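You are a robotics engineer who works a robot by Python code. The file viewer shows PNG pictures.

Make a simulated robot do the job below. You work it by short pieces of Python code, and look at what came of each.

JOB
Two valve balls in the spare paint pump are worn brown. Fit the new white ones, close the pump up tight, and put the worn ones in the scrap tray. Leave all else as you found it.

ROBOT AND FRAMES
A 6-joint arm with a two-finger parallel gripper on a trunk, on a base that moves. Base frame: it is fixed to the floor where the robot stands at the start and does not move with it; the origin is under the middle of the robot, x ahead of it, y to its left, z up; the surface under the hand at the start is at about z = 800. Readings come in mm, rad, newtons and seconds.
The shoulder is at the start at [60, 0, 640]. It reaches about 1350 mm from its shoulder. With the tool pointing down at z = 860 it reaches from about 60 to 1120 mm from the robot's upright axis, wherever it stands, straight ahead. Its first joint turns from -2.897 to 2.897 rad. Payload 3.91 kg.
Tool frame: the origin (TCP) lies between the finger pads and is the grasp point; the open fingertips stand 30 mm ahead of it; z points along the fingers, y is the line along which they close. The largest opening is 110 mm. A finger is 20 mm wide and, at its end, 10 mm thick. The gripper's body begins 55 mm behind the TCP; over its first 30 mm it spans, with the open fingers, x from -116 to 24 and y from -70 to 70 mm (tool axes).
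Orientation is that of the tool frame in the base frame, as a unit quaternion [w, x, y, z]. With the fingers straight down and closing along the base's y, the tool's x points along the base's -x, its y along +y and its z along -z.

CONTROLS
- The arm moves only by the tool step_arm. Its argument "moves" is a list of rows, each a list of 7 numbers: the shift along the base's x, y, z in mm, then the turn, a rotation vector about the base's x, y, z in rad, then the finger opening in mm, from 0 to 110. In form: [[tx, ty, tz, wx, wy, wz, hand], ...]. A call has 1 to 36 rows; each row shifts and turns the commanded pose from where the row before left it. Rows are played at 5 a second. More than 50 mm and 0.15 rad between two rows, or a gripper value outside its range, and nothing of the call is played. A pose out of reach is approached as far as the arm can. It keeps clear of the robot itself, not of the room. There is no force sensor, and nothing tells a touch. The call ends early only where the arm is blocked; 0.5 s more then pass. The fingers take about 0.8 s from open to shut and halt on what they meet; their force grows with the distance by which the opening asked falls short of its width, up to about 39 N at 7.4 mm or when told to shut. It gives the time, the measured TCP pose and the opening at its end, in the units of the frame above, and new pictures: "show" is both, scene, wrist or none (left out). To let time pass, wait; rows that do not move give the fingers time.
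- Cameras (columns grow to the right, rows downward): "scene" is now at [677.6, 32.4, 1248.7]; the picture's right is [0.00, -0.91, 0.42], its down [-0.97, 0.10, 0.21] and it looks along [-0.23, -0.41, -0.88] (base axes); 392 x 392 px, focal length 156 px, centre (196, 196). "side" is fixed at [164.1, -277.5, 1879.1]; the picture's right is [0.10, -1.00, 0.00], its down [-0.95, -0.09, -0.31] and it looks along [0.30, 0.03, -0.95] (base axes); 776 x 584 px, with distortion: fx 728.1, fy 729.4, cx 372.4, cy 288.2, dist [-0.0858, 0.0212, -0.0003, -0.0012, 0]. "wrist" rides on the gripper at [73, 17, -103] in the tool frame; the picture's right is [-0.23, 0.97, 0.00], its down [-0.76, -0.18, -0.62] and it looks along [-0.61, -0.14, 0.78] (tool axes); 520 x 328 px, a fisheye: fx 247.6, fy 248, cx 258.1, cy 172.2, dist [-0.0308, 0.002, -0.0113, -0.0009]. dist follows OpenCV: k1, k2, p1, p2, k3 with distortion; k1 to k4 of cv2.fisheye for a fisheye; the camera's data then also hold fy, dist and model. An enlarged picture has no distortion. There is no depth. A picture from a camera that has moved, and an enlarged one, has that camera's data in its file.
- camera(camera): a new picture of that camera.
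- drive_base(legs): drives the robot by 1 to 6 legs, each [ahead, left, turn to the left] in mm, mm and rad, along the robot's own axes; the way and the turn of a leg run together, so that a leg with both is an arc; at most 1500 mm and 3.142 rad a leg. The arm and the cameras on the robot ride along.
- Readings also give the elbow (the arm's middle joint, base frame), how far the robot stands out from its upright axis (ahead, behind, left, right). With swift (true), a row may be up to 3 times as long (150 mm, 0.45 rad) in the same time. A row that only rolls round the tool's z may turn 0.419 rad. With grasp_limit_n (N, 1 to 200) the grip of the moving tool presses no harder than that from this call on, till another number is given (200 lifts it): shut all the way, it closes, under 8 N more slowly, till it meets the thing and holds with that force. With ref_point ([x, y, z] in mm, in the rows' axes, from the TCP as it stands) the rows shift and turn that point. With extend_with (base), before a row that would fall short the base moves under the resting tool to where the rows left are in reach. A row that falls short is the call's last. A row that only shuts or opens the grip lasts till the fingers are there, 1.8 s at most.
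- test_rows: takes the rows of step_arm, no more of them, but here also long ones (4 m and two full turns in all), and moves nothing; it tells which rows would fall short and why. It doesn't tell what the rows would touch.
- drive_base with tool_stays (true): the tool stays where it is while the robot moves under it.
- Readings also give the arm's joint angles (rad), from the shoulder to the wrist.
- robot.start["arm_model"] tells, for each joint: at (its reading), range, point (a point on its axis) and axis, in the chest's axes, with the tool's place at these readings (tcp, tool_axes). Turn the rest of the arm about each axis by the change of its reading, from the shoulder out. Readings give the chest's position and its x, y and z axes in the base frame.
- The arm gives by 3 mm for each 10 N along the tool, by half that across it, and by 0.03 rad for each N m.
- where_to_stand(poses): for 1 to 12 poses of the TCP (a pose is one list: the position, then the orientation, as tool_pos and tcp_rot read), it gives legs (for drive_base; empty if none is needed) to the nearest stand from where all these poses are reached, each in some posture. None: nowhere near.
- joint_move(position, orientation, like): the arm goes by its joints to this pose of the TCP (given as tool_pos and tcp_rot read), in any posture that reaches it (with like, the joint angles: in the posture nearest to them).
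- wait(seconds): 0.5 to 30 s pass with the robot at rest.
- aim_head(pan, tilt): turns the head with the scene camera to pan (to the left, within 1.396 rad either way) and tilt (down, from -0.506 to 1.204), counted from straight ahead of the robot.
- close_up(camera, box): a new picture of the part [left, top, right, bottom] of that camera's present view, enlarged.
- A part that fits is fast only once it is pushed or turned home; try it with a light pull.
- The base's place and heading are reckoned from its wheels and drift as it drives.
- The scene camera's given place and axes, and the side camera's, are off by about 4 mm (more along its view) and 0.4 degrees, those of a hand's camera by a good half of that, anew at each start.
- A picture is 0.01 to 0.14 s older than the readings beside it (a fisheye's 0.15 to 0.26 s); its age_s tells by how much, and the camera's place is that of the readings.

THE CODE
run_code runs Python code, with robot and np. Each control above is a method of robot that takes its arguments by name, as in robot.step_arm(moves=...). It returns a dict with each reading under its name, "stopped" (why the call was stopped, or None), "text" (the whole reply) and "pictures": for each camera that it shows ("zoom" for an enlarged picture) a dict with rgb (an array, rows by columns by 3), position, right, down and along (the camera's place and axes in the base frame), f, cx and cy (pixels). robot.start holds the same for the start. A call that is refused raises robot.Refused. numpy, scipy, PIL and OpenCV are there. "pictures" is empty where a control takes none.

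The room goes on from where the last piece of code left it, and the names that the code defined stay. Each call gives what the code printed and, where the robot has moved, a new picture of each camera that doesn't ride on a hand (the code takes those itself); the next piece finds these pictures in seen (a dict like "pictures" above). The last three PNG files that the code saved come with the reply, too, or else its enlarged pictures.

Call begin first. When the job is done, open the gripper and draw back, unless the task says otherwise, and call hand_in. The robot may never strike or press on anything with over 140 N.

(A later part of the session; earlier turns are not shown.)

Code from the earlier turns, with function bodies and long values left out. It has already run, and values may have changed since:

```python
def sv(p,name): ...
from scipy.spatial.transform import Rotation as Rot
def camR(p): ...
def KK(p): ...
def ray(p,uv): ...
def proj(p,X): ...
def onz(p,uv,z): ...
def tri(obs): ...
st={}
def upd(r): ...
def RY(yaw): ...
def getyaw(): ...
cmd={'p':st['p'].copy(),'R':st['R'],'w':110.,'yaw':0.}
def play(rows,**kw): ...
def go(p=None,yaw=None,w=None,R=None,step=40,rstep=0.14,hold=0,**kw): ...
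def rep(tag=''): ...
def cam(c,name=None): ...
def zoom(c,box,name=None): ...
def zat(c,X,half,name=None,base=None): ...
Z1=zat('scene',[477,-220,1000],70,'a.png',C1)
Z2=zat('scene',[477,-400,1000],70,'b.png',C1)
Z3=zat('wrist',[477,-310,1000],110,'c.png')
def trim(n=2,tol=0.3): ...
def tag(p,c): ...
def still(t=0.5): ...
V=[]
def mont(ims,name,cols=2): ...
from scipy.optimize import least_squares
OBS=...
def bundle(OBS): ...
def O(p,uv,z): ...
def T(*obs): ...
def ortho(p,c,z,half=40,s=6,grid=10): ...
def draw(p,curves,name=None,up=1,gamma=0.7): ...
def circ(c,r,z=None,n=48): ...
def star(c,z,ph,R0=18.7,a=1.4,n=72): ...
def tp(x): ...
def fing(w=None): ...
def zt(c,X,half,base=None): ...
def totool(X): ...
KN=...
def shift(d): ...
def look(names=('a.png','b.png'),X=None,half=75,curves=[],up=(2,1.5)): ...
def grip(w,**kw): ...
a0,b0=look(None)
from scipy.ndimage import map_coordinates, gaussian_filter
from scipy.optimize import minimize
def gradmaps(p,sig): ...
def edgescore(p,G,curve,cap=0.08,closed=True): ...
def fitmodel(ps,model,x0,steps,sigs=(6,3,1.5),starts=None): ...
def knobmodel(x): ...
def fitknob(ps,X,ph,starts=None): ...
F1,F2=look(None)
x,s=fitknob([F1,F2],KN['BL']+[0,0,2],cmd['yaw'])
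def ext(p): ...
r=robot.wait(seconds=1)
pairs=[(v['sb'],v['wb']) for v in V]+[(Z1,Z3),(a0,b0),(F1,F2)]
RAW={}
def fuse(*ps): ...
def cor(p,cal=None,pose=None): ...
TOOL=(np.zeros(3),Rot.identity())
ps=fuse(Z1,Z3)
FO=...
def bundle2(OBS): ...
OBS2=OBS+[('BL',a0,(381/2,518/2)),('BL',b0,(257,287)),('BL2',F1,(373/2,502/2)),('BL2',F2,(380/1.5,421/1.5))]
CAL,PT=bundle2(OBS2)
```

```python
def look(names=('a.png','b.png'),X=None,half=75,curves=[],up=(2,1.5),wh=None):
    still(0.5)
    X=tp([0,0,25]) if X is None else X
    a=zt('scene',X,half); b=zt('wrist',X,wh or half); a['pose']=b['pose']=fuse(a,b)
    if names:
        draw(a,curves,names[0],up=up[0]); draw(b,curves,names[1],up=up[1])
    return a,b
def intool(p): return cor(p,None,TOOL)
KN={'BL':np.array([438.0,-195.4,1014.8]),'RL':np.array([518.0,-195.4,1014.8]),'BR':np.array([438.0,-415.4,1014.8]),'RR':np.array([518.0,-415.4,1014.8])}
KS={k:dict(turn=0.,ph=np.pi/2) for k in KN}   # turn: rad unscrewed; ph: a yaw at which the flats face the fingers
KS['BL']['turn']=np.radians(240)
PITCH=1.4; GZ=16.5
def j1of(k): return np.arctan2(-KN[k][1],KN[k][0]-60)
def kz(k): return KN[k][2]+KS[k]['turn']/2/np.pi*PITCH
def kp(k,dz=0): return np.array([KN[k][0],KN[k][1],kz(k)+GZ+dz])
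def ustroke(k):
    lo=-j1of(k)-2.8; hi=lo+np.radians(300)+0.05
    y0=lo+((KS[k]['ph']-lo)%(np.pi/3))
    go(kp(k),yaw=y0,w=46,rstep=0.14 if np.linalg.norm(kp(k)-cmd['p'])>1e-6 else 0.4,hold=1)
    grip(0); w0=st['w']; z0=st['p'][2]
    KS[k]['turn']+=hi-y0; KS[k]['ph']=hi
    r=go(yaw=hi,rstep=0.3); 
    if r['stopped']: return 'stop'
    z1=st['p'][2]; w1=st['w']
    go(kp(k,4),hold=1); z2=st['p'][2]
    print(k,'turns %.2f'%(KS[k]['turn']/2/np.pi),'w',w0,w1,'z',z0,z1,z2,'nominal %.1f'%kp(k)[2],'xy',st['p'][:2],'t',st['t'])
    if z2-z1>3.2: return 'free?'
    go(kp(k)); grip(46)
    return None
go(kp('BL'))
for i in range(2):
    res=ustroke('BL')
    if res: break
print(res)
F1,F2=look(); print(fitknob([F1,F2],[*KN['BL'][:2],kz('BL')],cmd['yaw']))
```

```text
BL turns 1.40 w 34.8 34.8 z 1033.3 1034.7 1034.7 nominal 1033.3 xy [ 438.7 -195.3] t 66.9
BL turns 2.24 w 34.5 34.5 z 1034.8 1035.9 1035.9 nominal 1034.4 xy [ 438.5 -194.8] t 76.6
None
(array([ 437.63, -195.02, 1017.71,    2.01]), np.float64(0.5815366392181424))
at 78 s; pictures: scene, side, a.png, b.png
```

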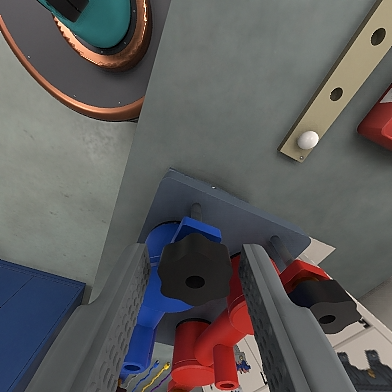

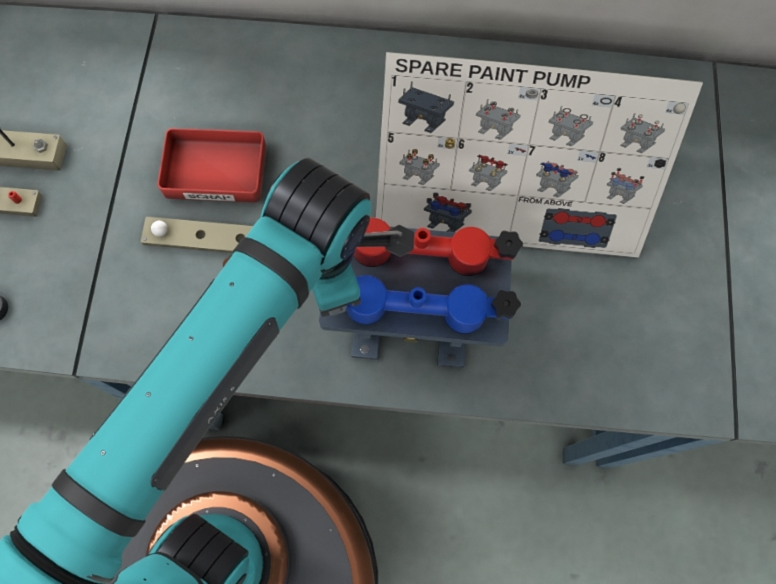

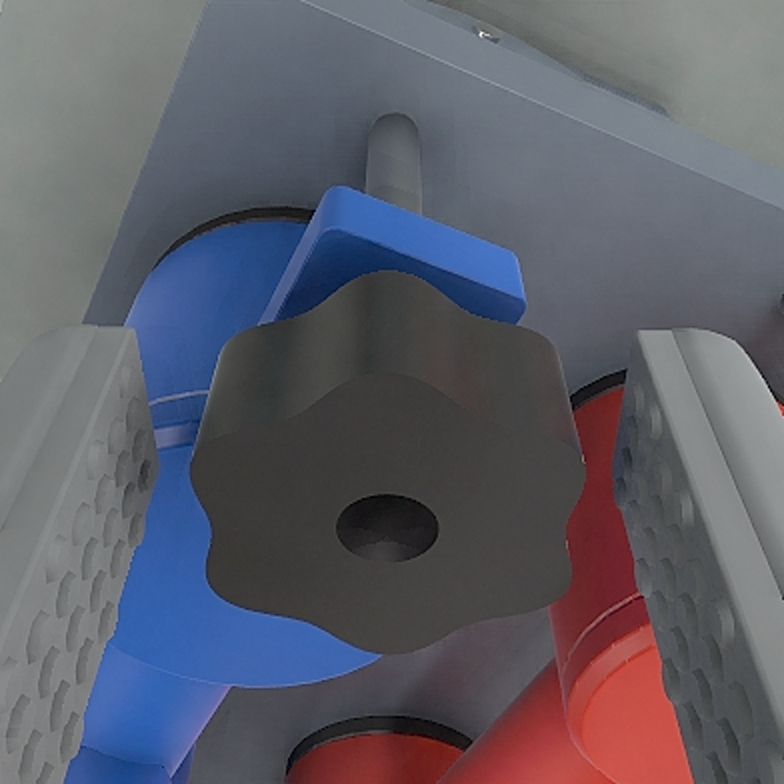

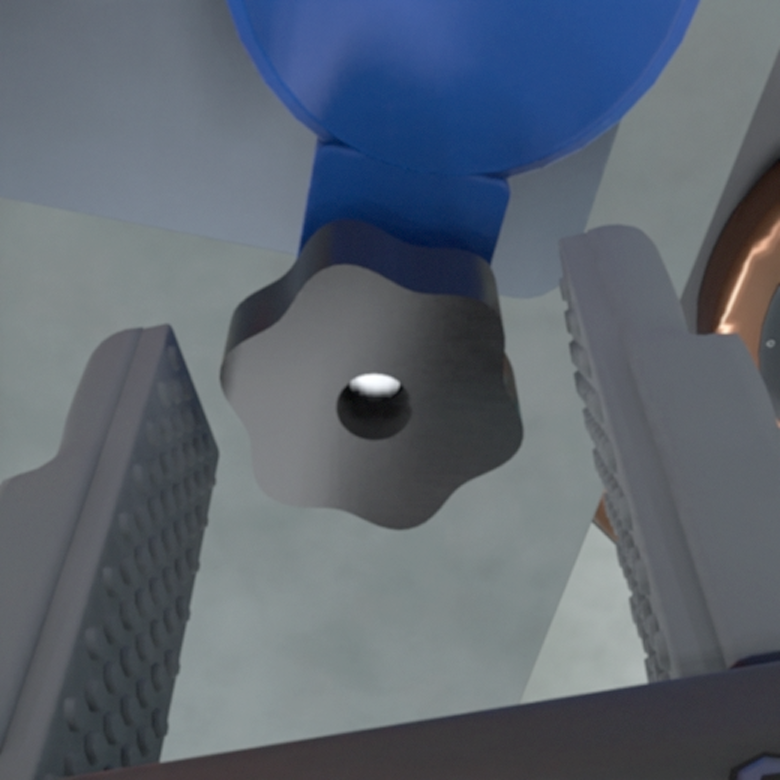

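```python
PITCH=1.25
shift([0,0,-0.8])
for i in range(6):
    res=ustroke('BL')
    if res: break
print(res)
F1,F2=look(); print(fitknob([F1,F2],[*KN['BL'][:2],kz('BL')],cmd['yaw']),kz('BL'))
```

```text
BL turns 3.07 w 34.8 34.8 z 1034.3 1033.8 1033.9 nominal 1035.1 xy [ 438.9 -195.5] t 93.1
BL turns 3.90 w 34.6 34.6 z 1035.9 1036.9 1036.9 nominal 1036.2 xy [ 438.1 -195.1] t 103.0
BL turns 4.74 w 34.7 34.7 z 1036.6 1036.8 1041.5 nominal 1037.2 xy [ 438.9 -195.7] t 113.3
free?
(array([ 438.54, -196.04, 1024.14,    2.02]), np.float64(0.5643574974710728)) 1020.7204887236633
at 114 s; pictures: scene, side, a.png, b.png
```

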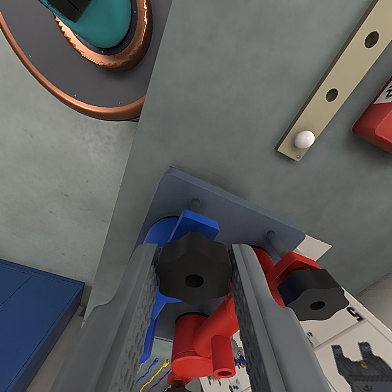

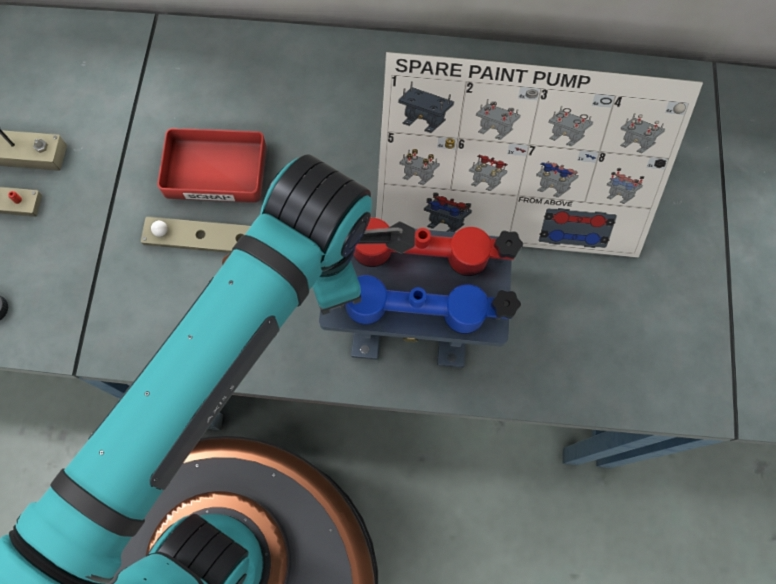

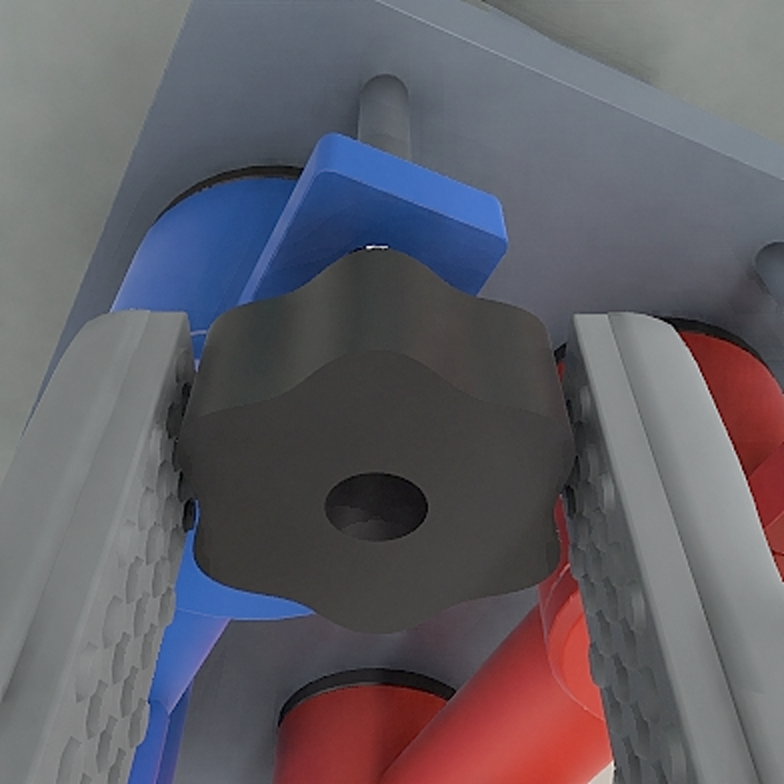

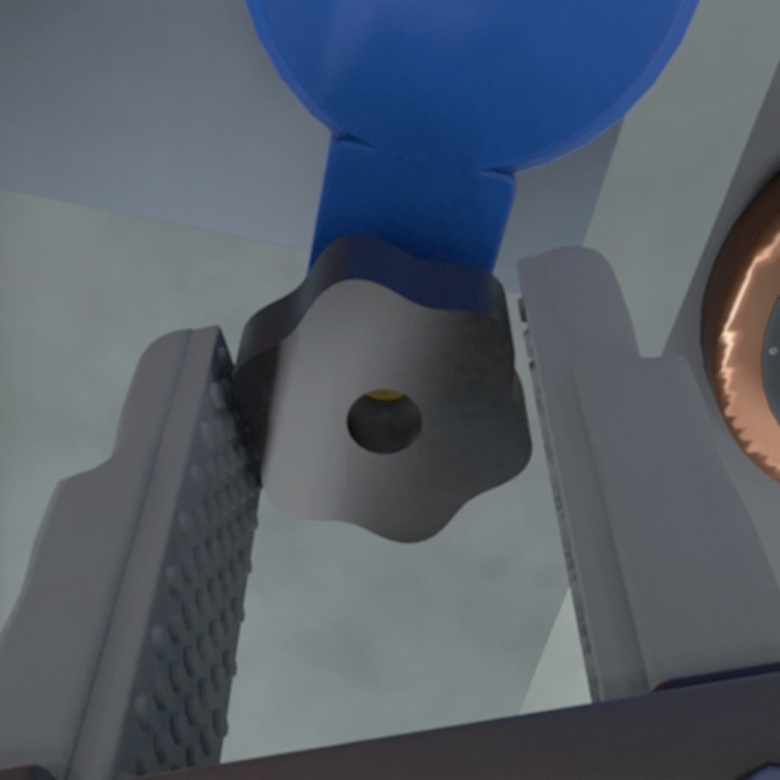

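```python
go(cmd['p']+[0,0,20],step=4); rep()
F1,F2=look(half=60)
def knob_in_tool(a,b):
    x,s=fitknob([intool(a),intool(b)],[0,0,16.5],0.0); return x,s
print(knob_in_tool(F1,F2))
go(cmd['p']+[0,0,30])
PARK={'BL':[380,130],'BR':[380,50],'RL':[470,130],'RR':[470,50]}
go([*PARK['BL'],1090],yaw=0); go([*PARK['BL'],860]); rep()
zt('scene',tp([0,0,30]),100); sv(zt('scene',tp([0,0,30]),100),'c.png')
```

```text
p [ 437.9 -195.6 1062.1] err [-0.1  -0.2   0.88] roterr [0.0055, 0.0012, 0.0038] yaw 2.013 w 34.7 j [ 0.48 -0.29  0.    1.86  0.    1.57 -2.49] t 115.1
(array([ 0.05,  0.15, 17.31,  0.  ]), np.float64(0.5778977835122774))
 p [378.6 129.9 860.4] err [-1.4 -0.1  0.4] roterr [-0.008, 0.002, 0.008] yaw 0.008 w 34.7 j [-0.39 -0.4   0.    2.31 -0.01  1.24  0.39] t 121.6
at 122 s; pictures: scene, side, a.png, b.png, c.png
```

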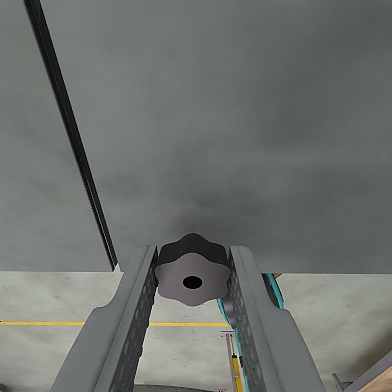

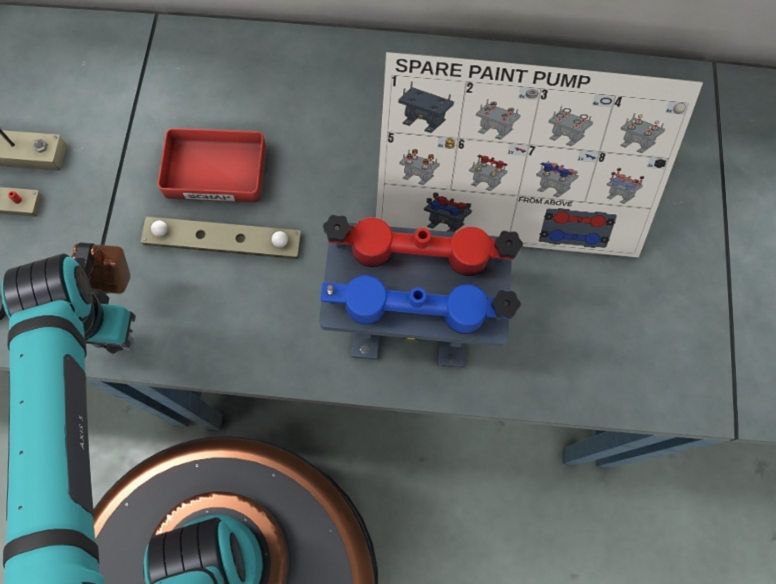

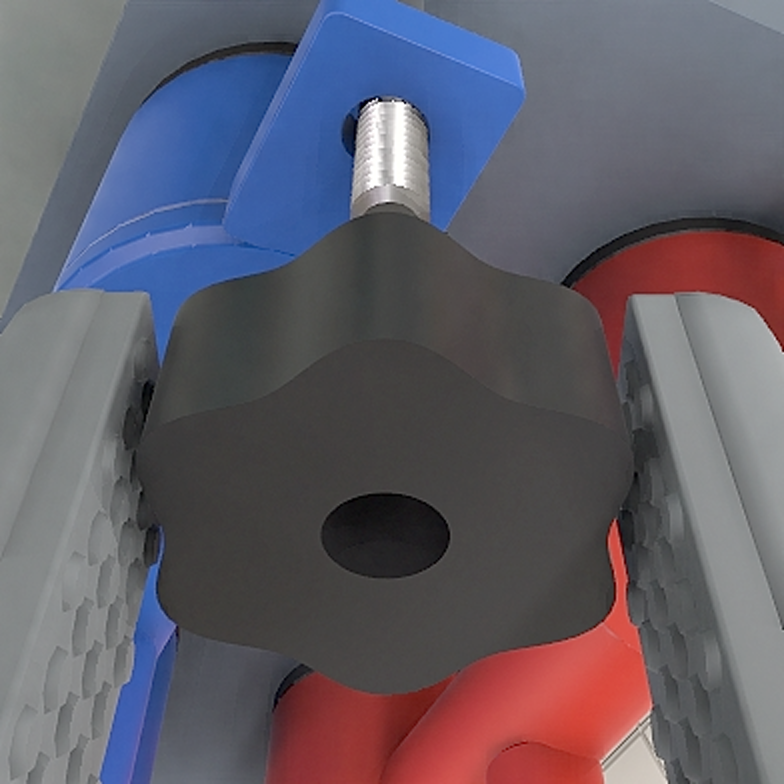

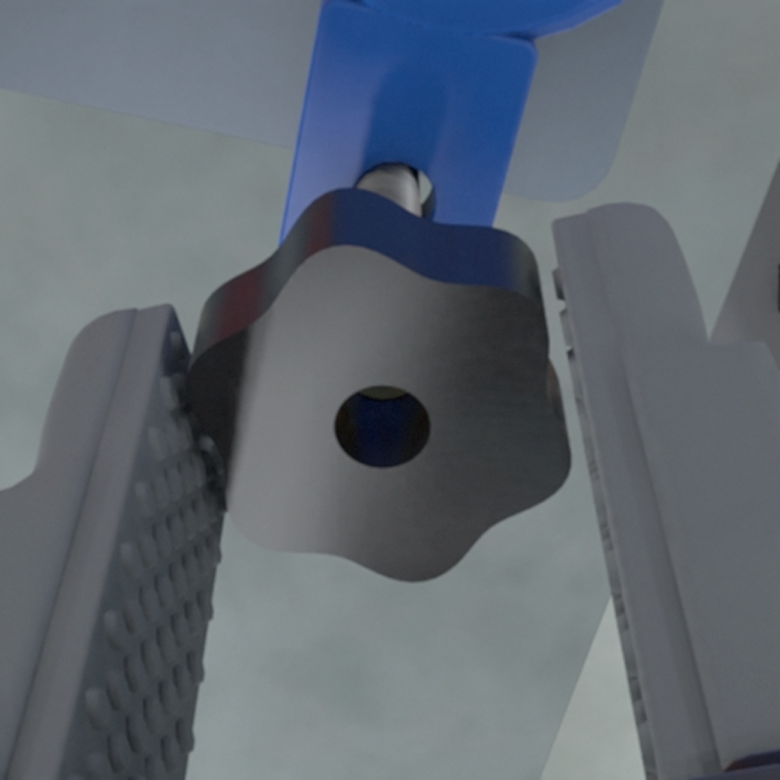

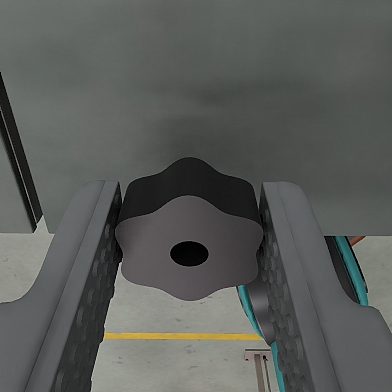

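```python
def touchdown(zmin,dz=1.5,verbose=True,lag=2.2):
    log=[]
    while cmd['p'][2]-dz>=zmin-1e-6:
        z0=st['p'][2]; r=go(cmd['p']-[0,0,dz],hold=1); log.append((round(cmd['p'][2],1),st['p'][2]))
        if r['stopped']: break
        if abs(st['p'][2]-z0)<0.25*dz and st['p'][2]-cmd['p'][2]>lag: 
            if verbose: print('contact',log)
            return True
    if verbose: print('no contact',log)
    return False
go([*PARK['BL'],843]); c=touchdown(828); rep()
```

```text
contact [(np.float64(841.5), np.float64(842.0)), (np.float64(840.0), np.float64(841.4)), (np.float64(838.5), np.float64(837.6)), (np.float64(837.0), np.float64(837.4)), (np.float64(835.5), np.float64(835.9)), (np.float64(834.0), np.float64(835.9)), (np.float64(832.5), np.float64(835.9))]
 p [379.5 130.8 835.9] err [-0.5  0.8  3.4] roterr [-0.008, 0.0, 0.008] yaw 0.008 w 34.7 j [-0.39 -0.39  0.    2.34 -0.01  1.18  0.39] t 126.1
at 126 s; pictures: scene, side
```

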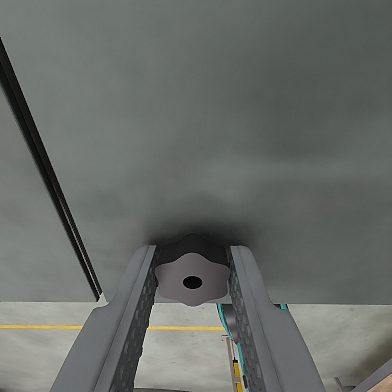

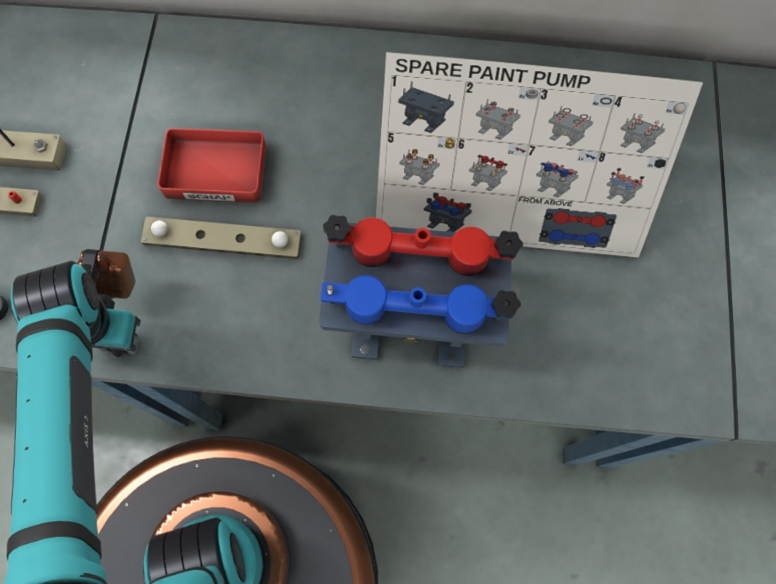

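```python
go([*PARK['BL'],835.3]); grip(48); go([*PARK['BL'],860],step=15)
a,b=look(None,X=np.array([*PARK['BL'],818])); x,s=fitknob([a,b],[*PARK['BL'],818.5],0); print(x,s)
draw(a,[star(x,x[2],x[3],16.85,1.15)],'c.png')
KP={'BL':x}
go([*PARK['BL'],1090]); go([*KN['BR'][:2],1090]); go([*KN['BR'][:2],1050],yaw=-np.pi*5/6-0*np.pi/3)
a,b=look(None,X=KN['BR']); x,s=fitknob([a,b],KN['BR'],np.pi/2,starts=[[0,0,0,d] for d in (-7,0,7)]); print(x,s); rep()
draw(a,[star(x,x[2],x[3],16.85,1.15)],'a.png',up=1.5);draw(b,[star(x,x[2],x[3],16.85,1.15)],'b.png');
```

```text
[378.91 130.14 819.76  -0.  ] 0.48197602265864214
[ 437.65 -415.37 1015.53    1.58] 0.5261429940691388
 p [ 436.8 -415.9 1051.2] err [-1.2 -0.5  1.2] roterr [0.0091, 0.0045, 0.0066] yaw -2.611 w 47.6 j [ 0.84 -0.06  0.    1.67  0.    1.53  1.77] t 139.7
at 140 s; pictures: scene, side, c.png, a.png, b.png
```

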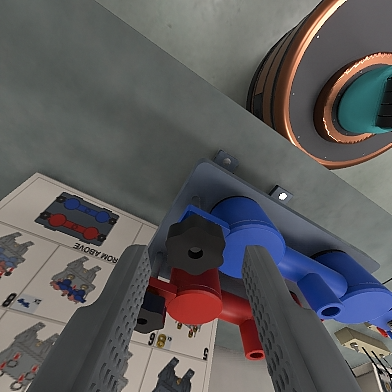

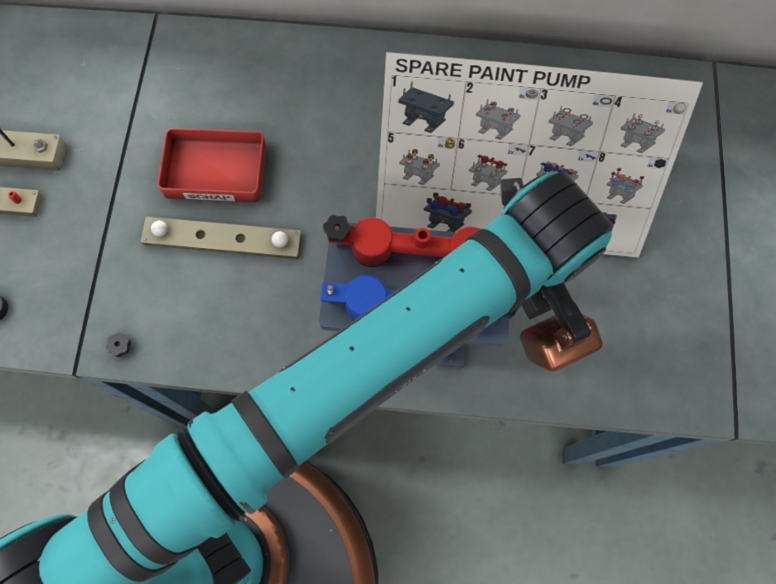

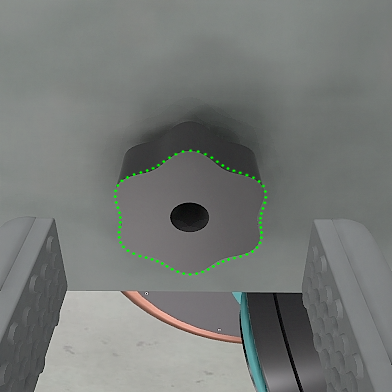

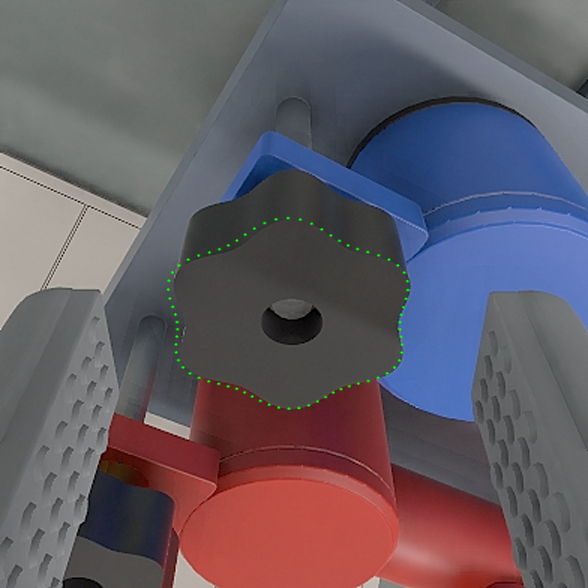

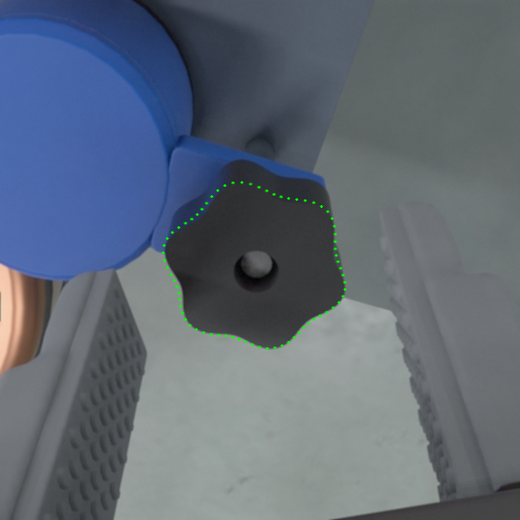

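```python
go(kp('BR'),w=46,step=10)
for i in range(8):
    res=ustroke('BR')
    if res: break
print(res)
if res=='free?':
    go(cmd['p']+[0,0,20],step=4); rep()
F1,F2=look(half=60,up=(1.5,1)); print(knob_in_tool(F1,F2))
```

```text
BR turns 0.68 w 35.1 35.1 z 1031.4 1033.1 1033.1 nominal 1032.1 xy [ 438.3 -415.9] t 145.9
BR turns 1.51 w 34.8 34.8 z 1031.5 1033.8 1033.9 nominal 1033.2 xy [ 438.7 -415.5] t 156.4
BR turns 2.35 w 34.8 34.8 z 1033.6 1033.9 1033.9 nominal 1034.2 xy [ 438.5 -414.4] t 166.8
BR turns 3.18 w 34.7 34.7 z 1033.7 1034.1 1034.1 nominal 1035.3 xy [ 437.2 -416. ] t 176.8
BR turns 4.01 w 34.8 34.8 z 1035.1 1034.7 1034.7 nominal 1036.3 xy [ 438.  -414.7] t 187.0
BR turns 4.85 w 35.0 35.0 z 1036.4 1035.7 1041.1 nominal 1037.4 xy [ 437.6 -415.7] t 197.2
free?
 p [ 437.4 -416.  1061.2] err [-0.6  -0.6  -0.16] roterr [-0.0, -0.0, 0.0092] yaw 1.663 w 35.0 j [ 0.83 -0.06  0.    1.66  0.    1.54 -2.5 ] t 198.6
(array([ 1.48,  0.3 , 16.61,  0.01]), np.float64(0.59650606359831))
at 199 s; pictures: scene, side, a.png, b.png
```

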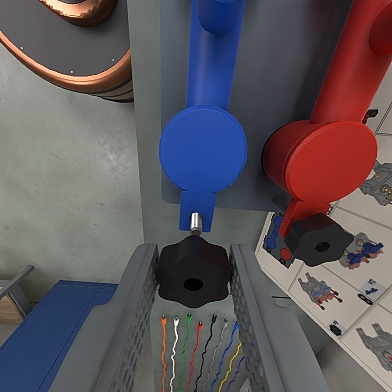

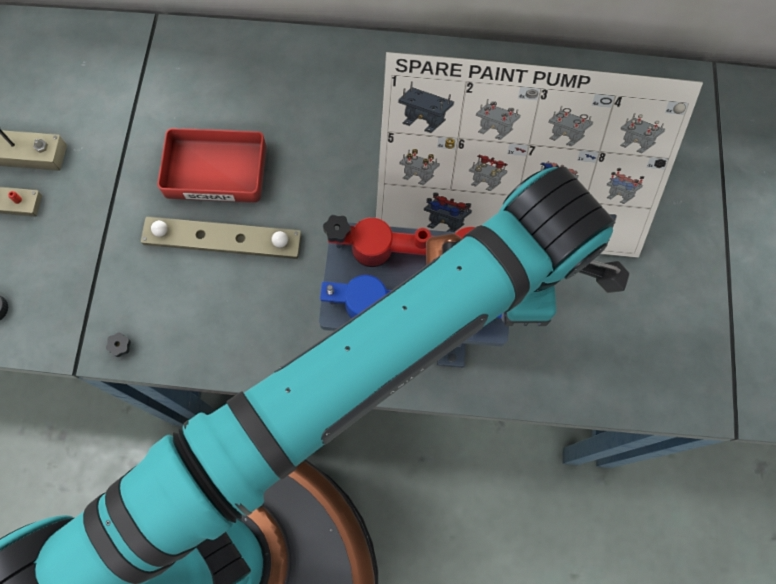

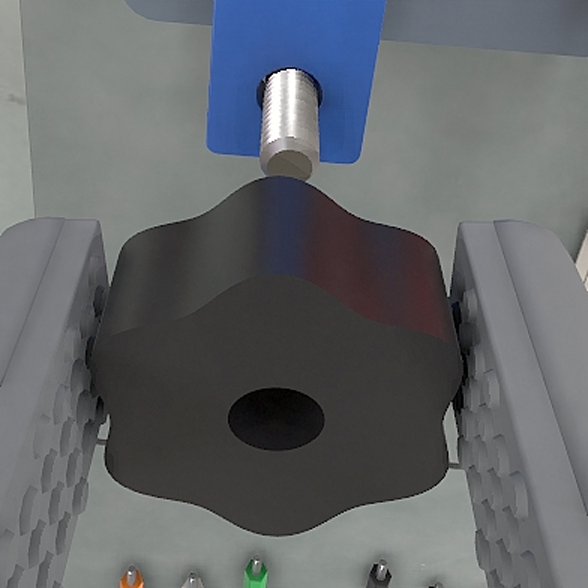

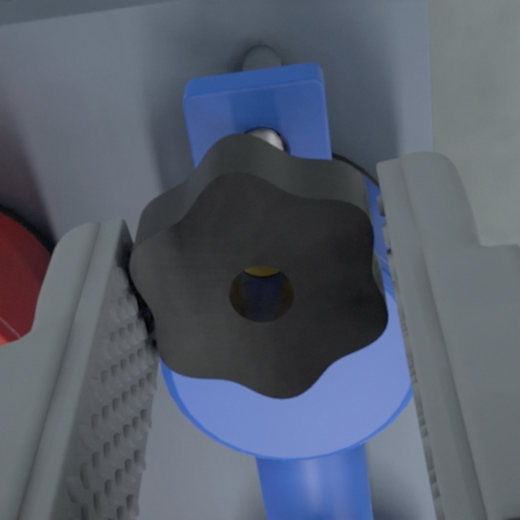

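```python
def parkknob(k):
    go([*cmd['p'][:2],1090]); go([*PARK[k],1090],yaw=0); go([*PARK[k],850]); go([*PARK[k],840.5])
    c=touchdown(830,verbose=False); zc=st['p'][2]; print('contact',c,zc)
    go([*PARK[k],zc-0.6]); grip(48); go([*PARK[k],860],step=15)
    a,b=look(None,X=np.array([*PARK[k],818])); x,s=fitknob([a,b],[*PARK[k],819],0); print(k,x,s); KP[k]=x
    draw(a,[star(x,x[2],x[3],16.85,1.15)],'c.png')
    go([*PARK[k],1090])
parkknob('BR')
MB=np.array([438.0,-305.4]); MR=np.array([518.0,-305.4])
go([*MB,1090],yaw=np.pi/2,w=50); go([*MB,1060]); 
a,b=look(X=np.array([*MB,990]),half=90); rep()
MA=(a,b)
```

```text
contact True 834.3
BR [379.27  49.19 820.28   0.  ] 0.47507939012949996
 p [ 438.1 -306.6 1056.7] err [ 0.1 -1.2 -3.3] roterr [0.0057, -0.0, 0.0127] yaw 1.584 w 50.0 j [ 0.68 -0.18  0.    1.78  0.    1.55 -2.27] t 218.1
at 218 s; pictures: scene, side, c.png, a.png, b.png
```

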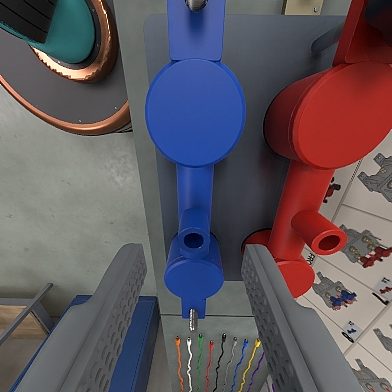

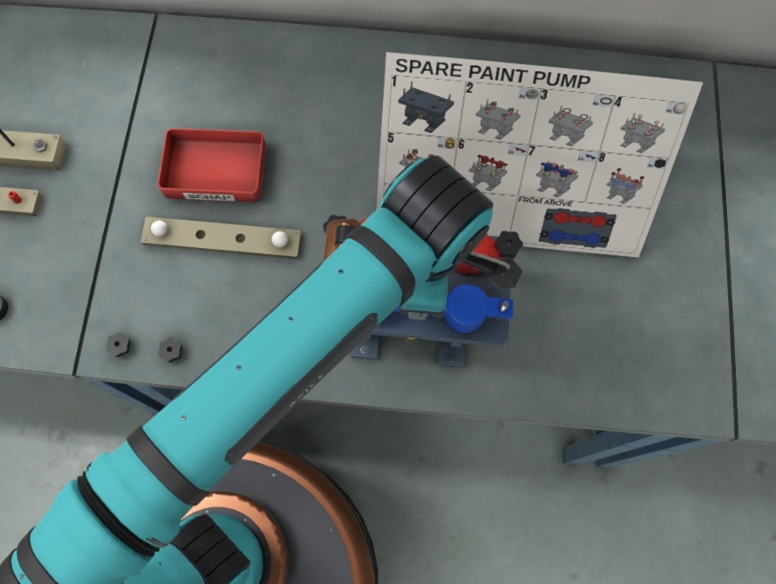

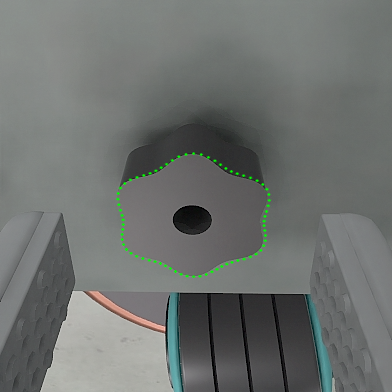

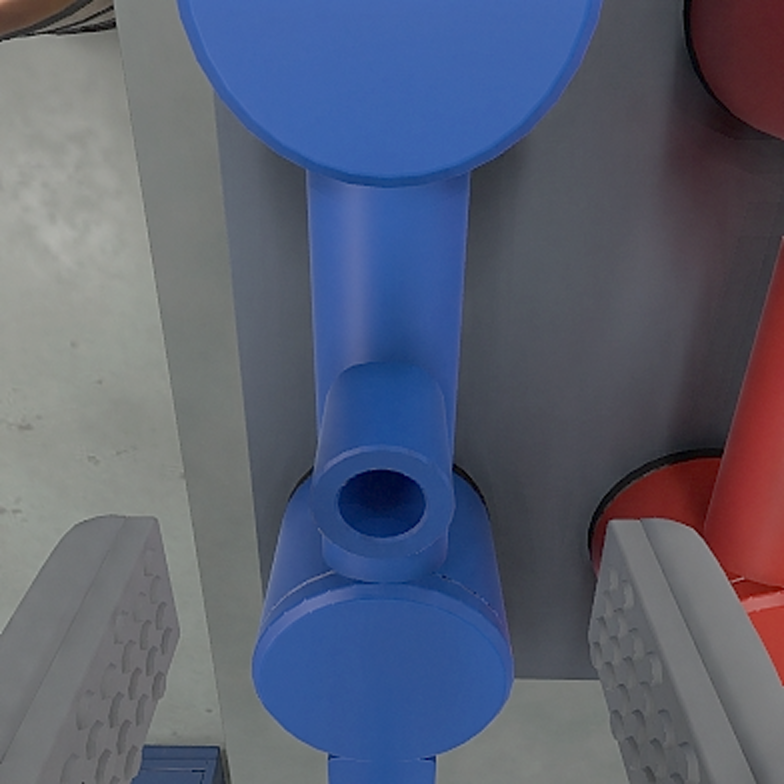

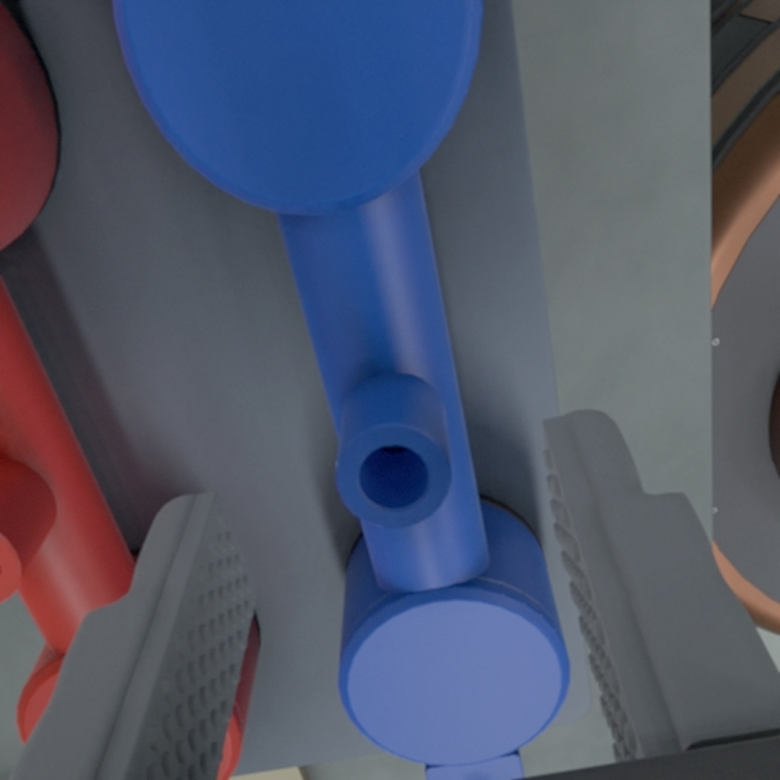

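```python
print(a['pose'][0])
print('port',T((a,(382/2,501/2)),(b,(393/1.5,474/1.5))))
for dz in (5,-5,10,-10):
    go(cmd['p']+[0,0,dz],hold=1); rep()
def seg(p0,p1,n=20): return np.linspace(p0,p1,n)
def manif(c,dz=0):
    x,y=c[:2]
    return [np.vstack([circ([x,y+s*65,995.8+dz],26) for s in (-1,1)]),circ([x,y,1015+dz],9.),np.vstack([seg([x+s*11,y-40,984+dz],[x+s*11,y+40,984+dz]) for s in (-1,1)]),np.vstack([circ([x,y+s*65,954+dz],26.5) for s in (-1,1)])]
draw(a,manif(MB),'a.png',up=2); draw(b,manif(MB),'b.png',up=1.5); 
draw(V[3]['sb'],manif(MB)+manif(MR),'c.png',up=3);
```

```text
[ 438.13 -306.09 1057.42]
port (array([ 437.46, -305.76, 1013.55]), array([0.21, 0.21]))
 p [ 437.2 -305.3 1063.4] err [-0.8  0.1 -1.6] roterr [0.0042, -0.0014, 0.0127] yaw 1.584 w 50.0 j [ 0.68 -0.18  0.    1.77  0.    1.56 -2.27] t 218.7
 p [ 437.4 -305.8 1059. ] err [-0.6 -0.4 -1. ] roterr [0.0057, -0.0, 0.0127] yaw 1.584 w 50.0 j [ 0.68 -0.18  0.    1.78  0.    1.55 -2.27] t 219.2
 p [ 438.3 -305.1 1067.2] err [ 0.3  0.3 -2.8] roterr [0.0042, -0.0014, 0.0127] yaw 1.584 w 50.0 j [ 0.68 -0.18  0.    1.76  0.    1.57 -2.27] t 219.9
 p [ 438.4 -305.3 1058.6] err [ 0.4  0.1 -1.4] roterr [0.0057, -0.0, 0.0127] yaw 1.584 w 50.0 j [ 0.68 -0.18  0.    1.78  0.    1.55 -2.27] t 220.7
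at 221 s; pictures: scene, side, a.png, b.png, c.png
```

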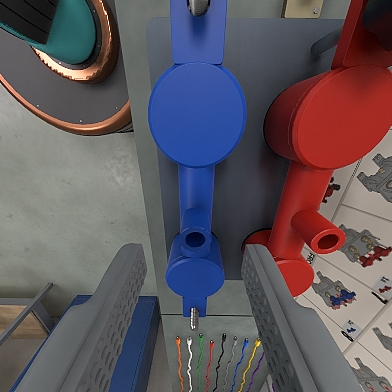

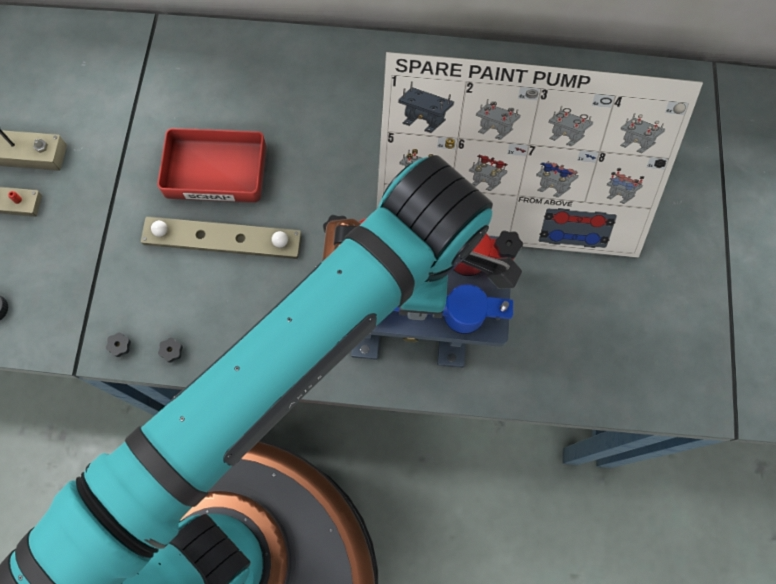

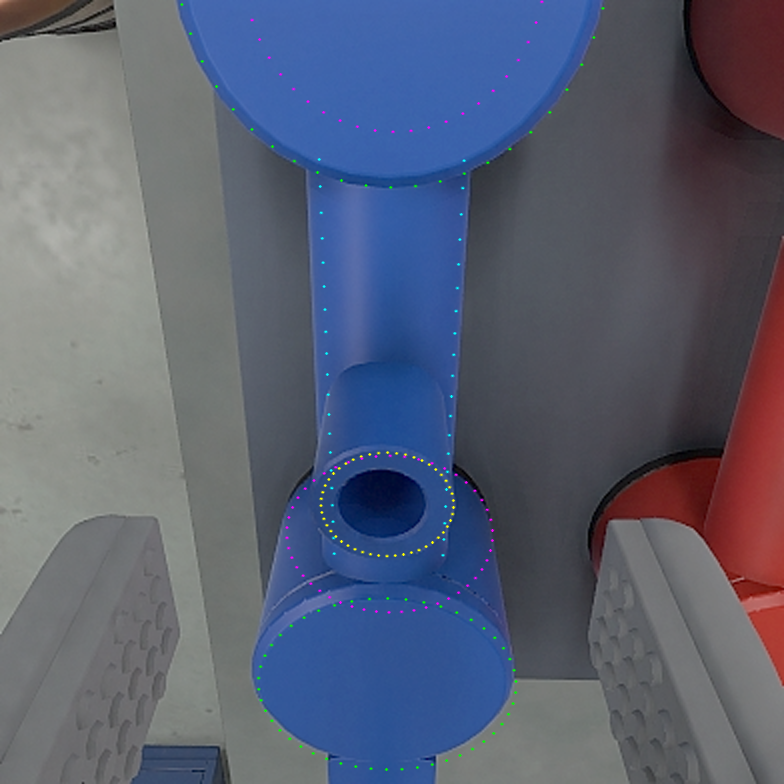

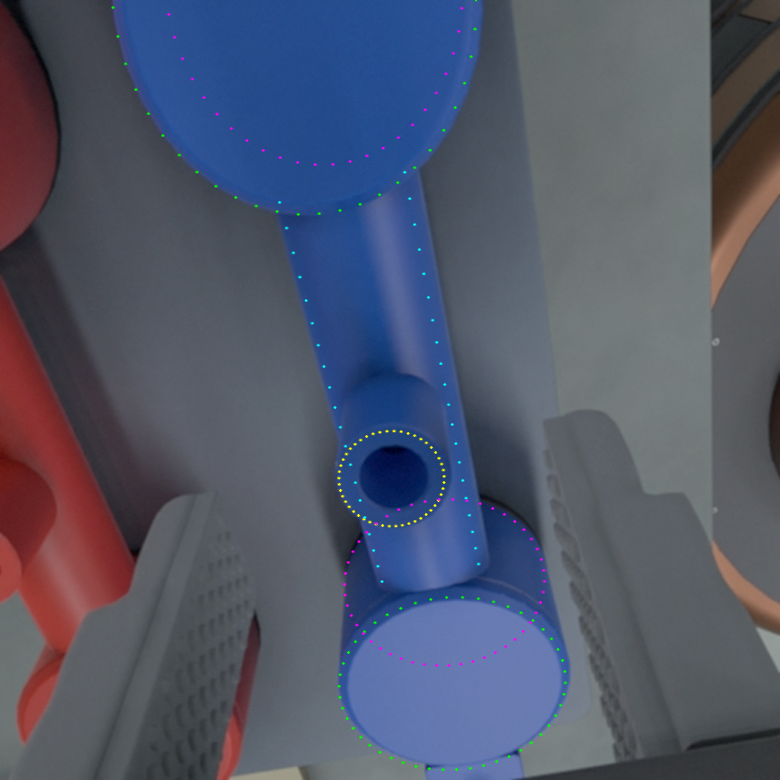

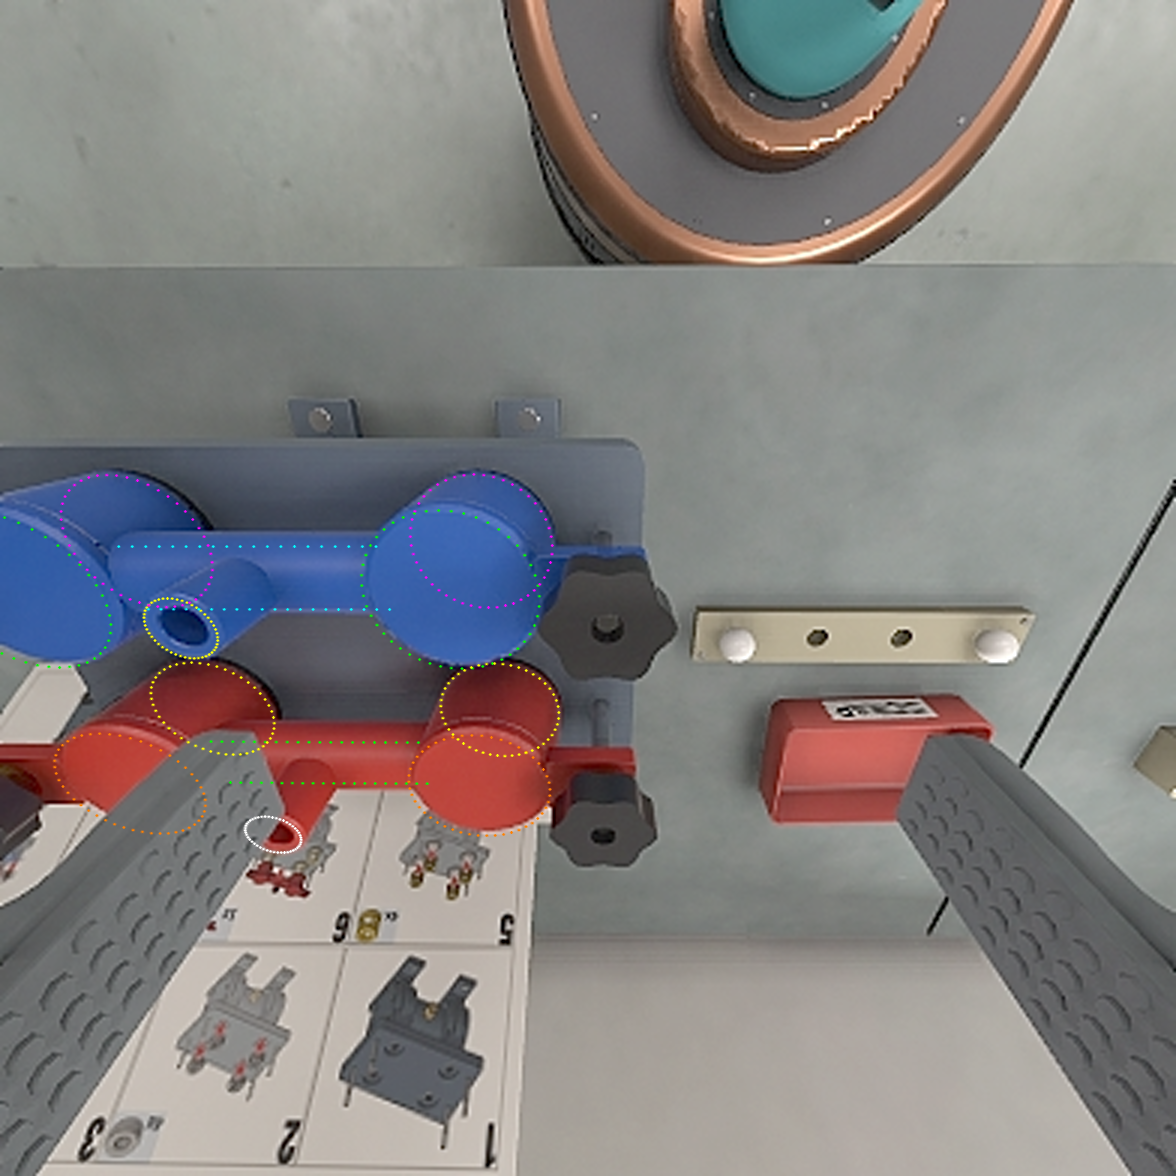

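```python
def measure():
    still(0.5); a=tag(cam('scene'),'scene'); b=tag(cam('wrist'),'wrist'); a['pose']=b['pose']=fuse(a,b); return a,b
def rezero(n=2,verbose=True):
    E=[]
    for i in range(n):
        if i: go(cmd['p']+[0,0,3]); go(cmd['p']-[0,0,3],hold=1)
        a,b=measure(); t,R=a['pose']; E.append(np.r_[cmd['p']-t,(cmd['R']*R.inv()).as_rotvec()])
    e=np.mean(E,0)
    if verbose: print('rezero',e[:3],np.round(e[3:],4).tolist())
    if np.linalg.norm(e[:3])<8 and np.linalg.norm(e[3:])<0.05: shift(e)
    else: print('too large, not applied')
go([437.8,-305.5,1050]); rezero(3)
go([437.8,-305.5,1003],w=46,step=12,hold=1); rep()
a,b=look(None,half=110); print(a['pose'][0]); 
grip(0); still(); rep('grip')
go(cmd['p']+[0,0,6],step=2,hold=1); rep()
a,b=measure(); draw(a,[],'a.png',up=2); draw(b,[],'b.png',up=2);
```

```text
rezero [0.33 0.15 0.12] [-0.004, -0.0002, -0.013]
 p [ 437.  -305.3 1003.7] err [-0.8  0.2  0.7] roterr [-0.0028, -0.0028, -0.0028] yaw 1.568 w 45.7 j [ 0.68 -0.19  0.    1.88  0.    1.44 -2.25] t 227.2
[ 437.55 -305.32 1002.96]
grip p [ 437.  -304.8 1003.4] err [-0.8  0.7  0.4] roterr [-0.0028, 0.0, -0.0028] yaw 1.568 w 25.2 j [ 0.68 -0.19  0.    1.89  0.    1.44 -2.25] t 228.7
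 p [ 437.5 -305.5 1006.6] err [-0.3  0.  -2.4] roterr [0.0, 0.0, -0.0028] yaw 1.568 w 25.2 j [ 0.68 -0.19  0.    1.88  0.    1.45 -2.25] t 229.6
at 230 s; pictures: scene, side, a.png, b.png
```

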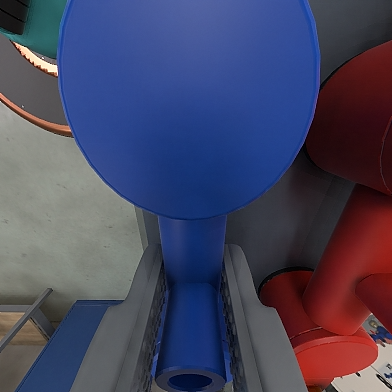

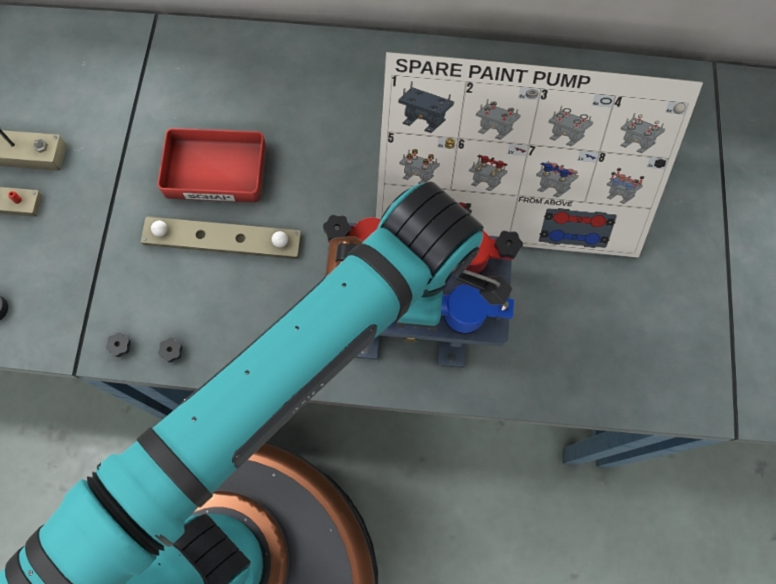

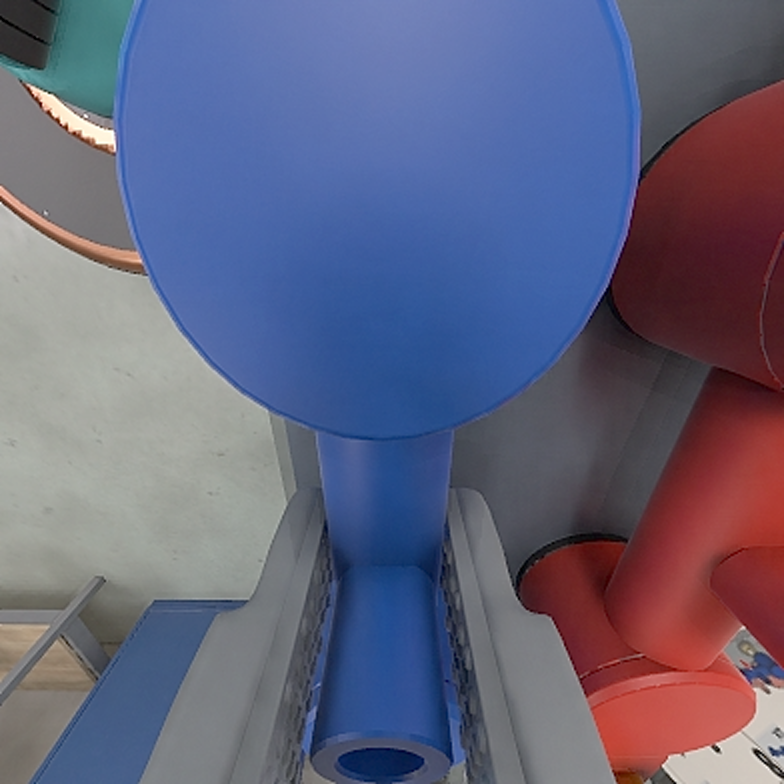

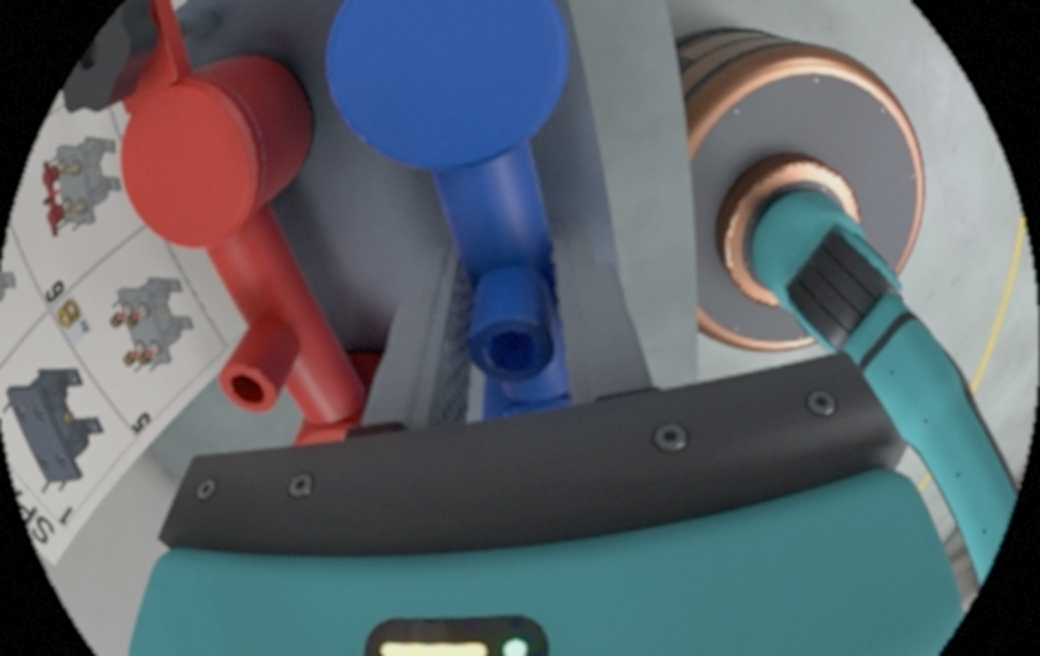

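```python
REF={'B':(a,b)}
for k in range(4):
    go(cmd['p']+[0,0,12],step=3,hold=1); rep()
go(cmd['p']+[0,0,20],step=5,hold=1); rep()
a,b=measure(); draw(a,[],'a.png',up=2); draw(b,[],'b.png',up=2);
sv(zoom('side',[300,200,560,395]),'c.png')
```

```text
p [ 436.9 -305.3 1019.4] err [-0.9  0.2 -1.6] roterr [-0.0028, 0.0, -0.0028] yaw 1.568 w 25.2 j [ 0.68 -0.19  0.    1.85  0.    1.48 -2.25] t 231.5
 p [ 436.8 -305.5 1031.7] err [-1.   0.  -1.3] roterr [-0.0028, 0.0, -0.0028] yaw 1.568 w 25.2 j [ 0.68 -0.19  0.    1.83  0.    1.5  -2.25] t 232.7
 p [ 438.9 -305.6 1044.6] err [ 1.1 -0.1 -0.4] roterr [0.0, 0.0, -0.0028] yaw 1.568 w 25.2 j [ 0.68 -0.19  0.    1.81  0.    1.52 -2.25] t 234.0
 p [ 437.5 -305.4 1056.3] err [-0.3  0.1 -0.7] roterr [-0.0028, 0.0, -0.0028] yaw 1.568 w 25.2 j [ 0.68 -0.19  0.    1.78  0.    1.54 -2.25] t 235.2
 p [ 437.6 -304.3 1076.9] err [-0.2  1.2 -0.1] roterr [0.0, 0.0, -0.0028] yaw 1.568 w 25.2 j [ 0.68 -0.18  0.    1.75  0.    1.58 -2.25] t 236.5
at 237 s; pictures: scene, side, a.png, b.png, c.png
```

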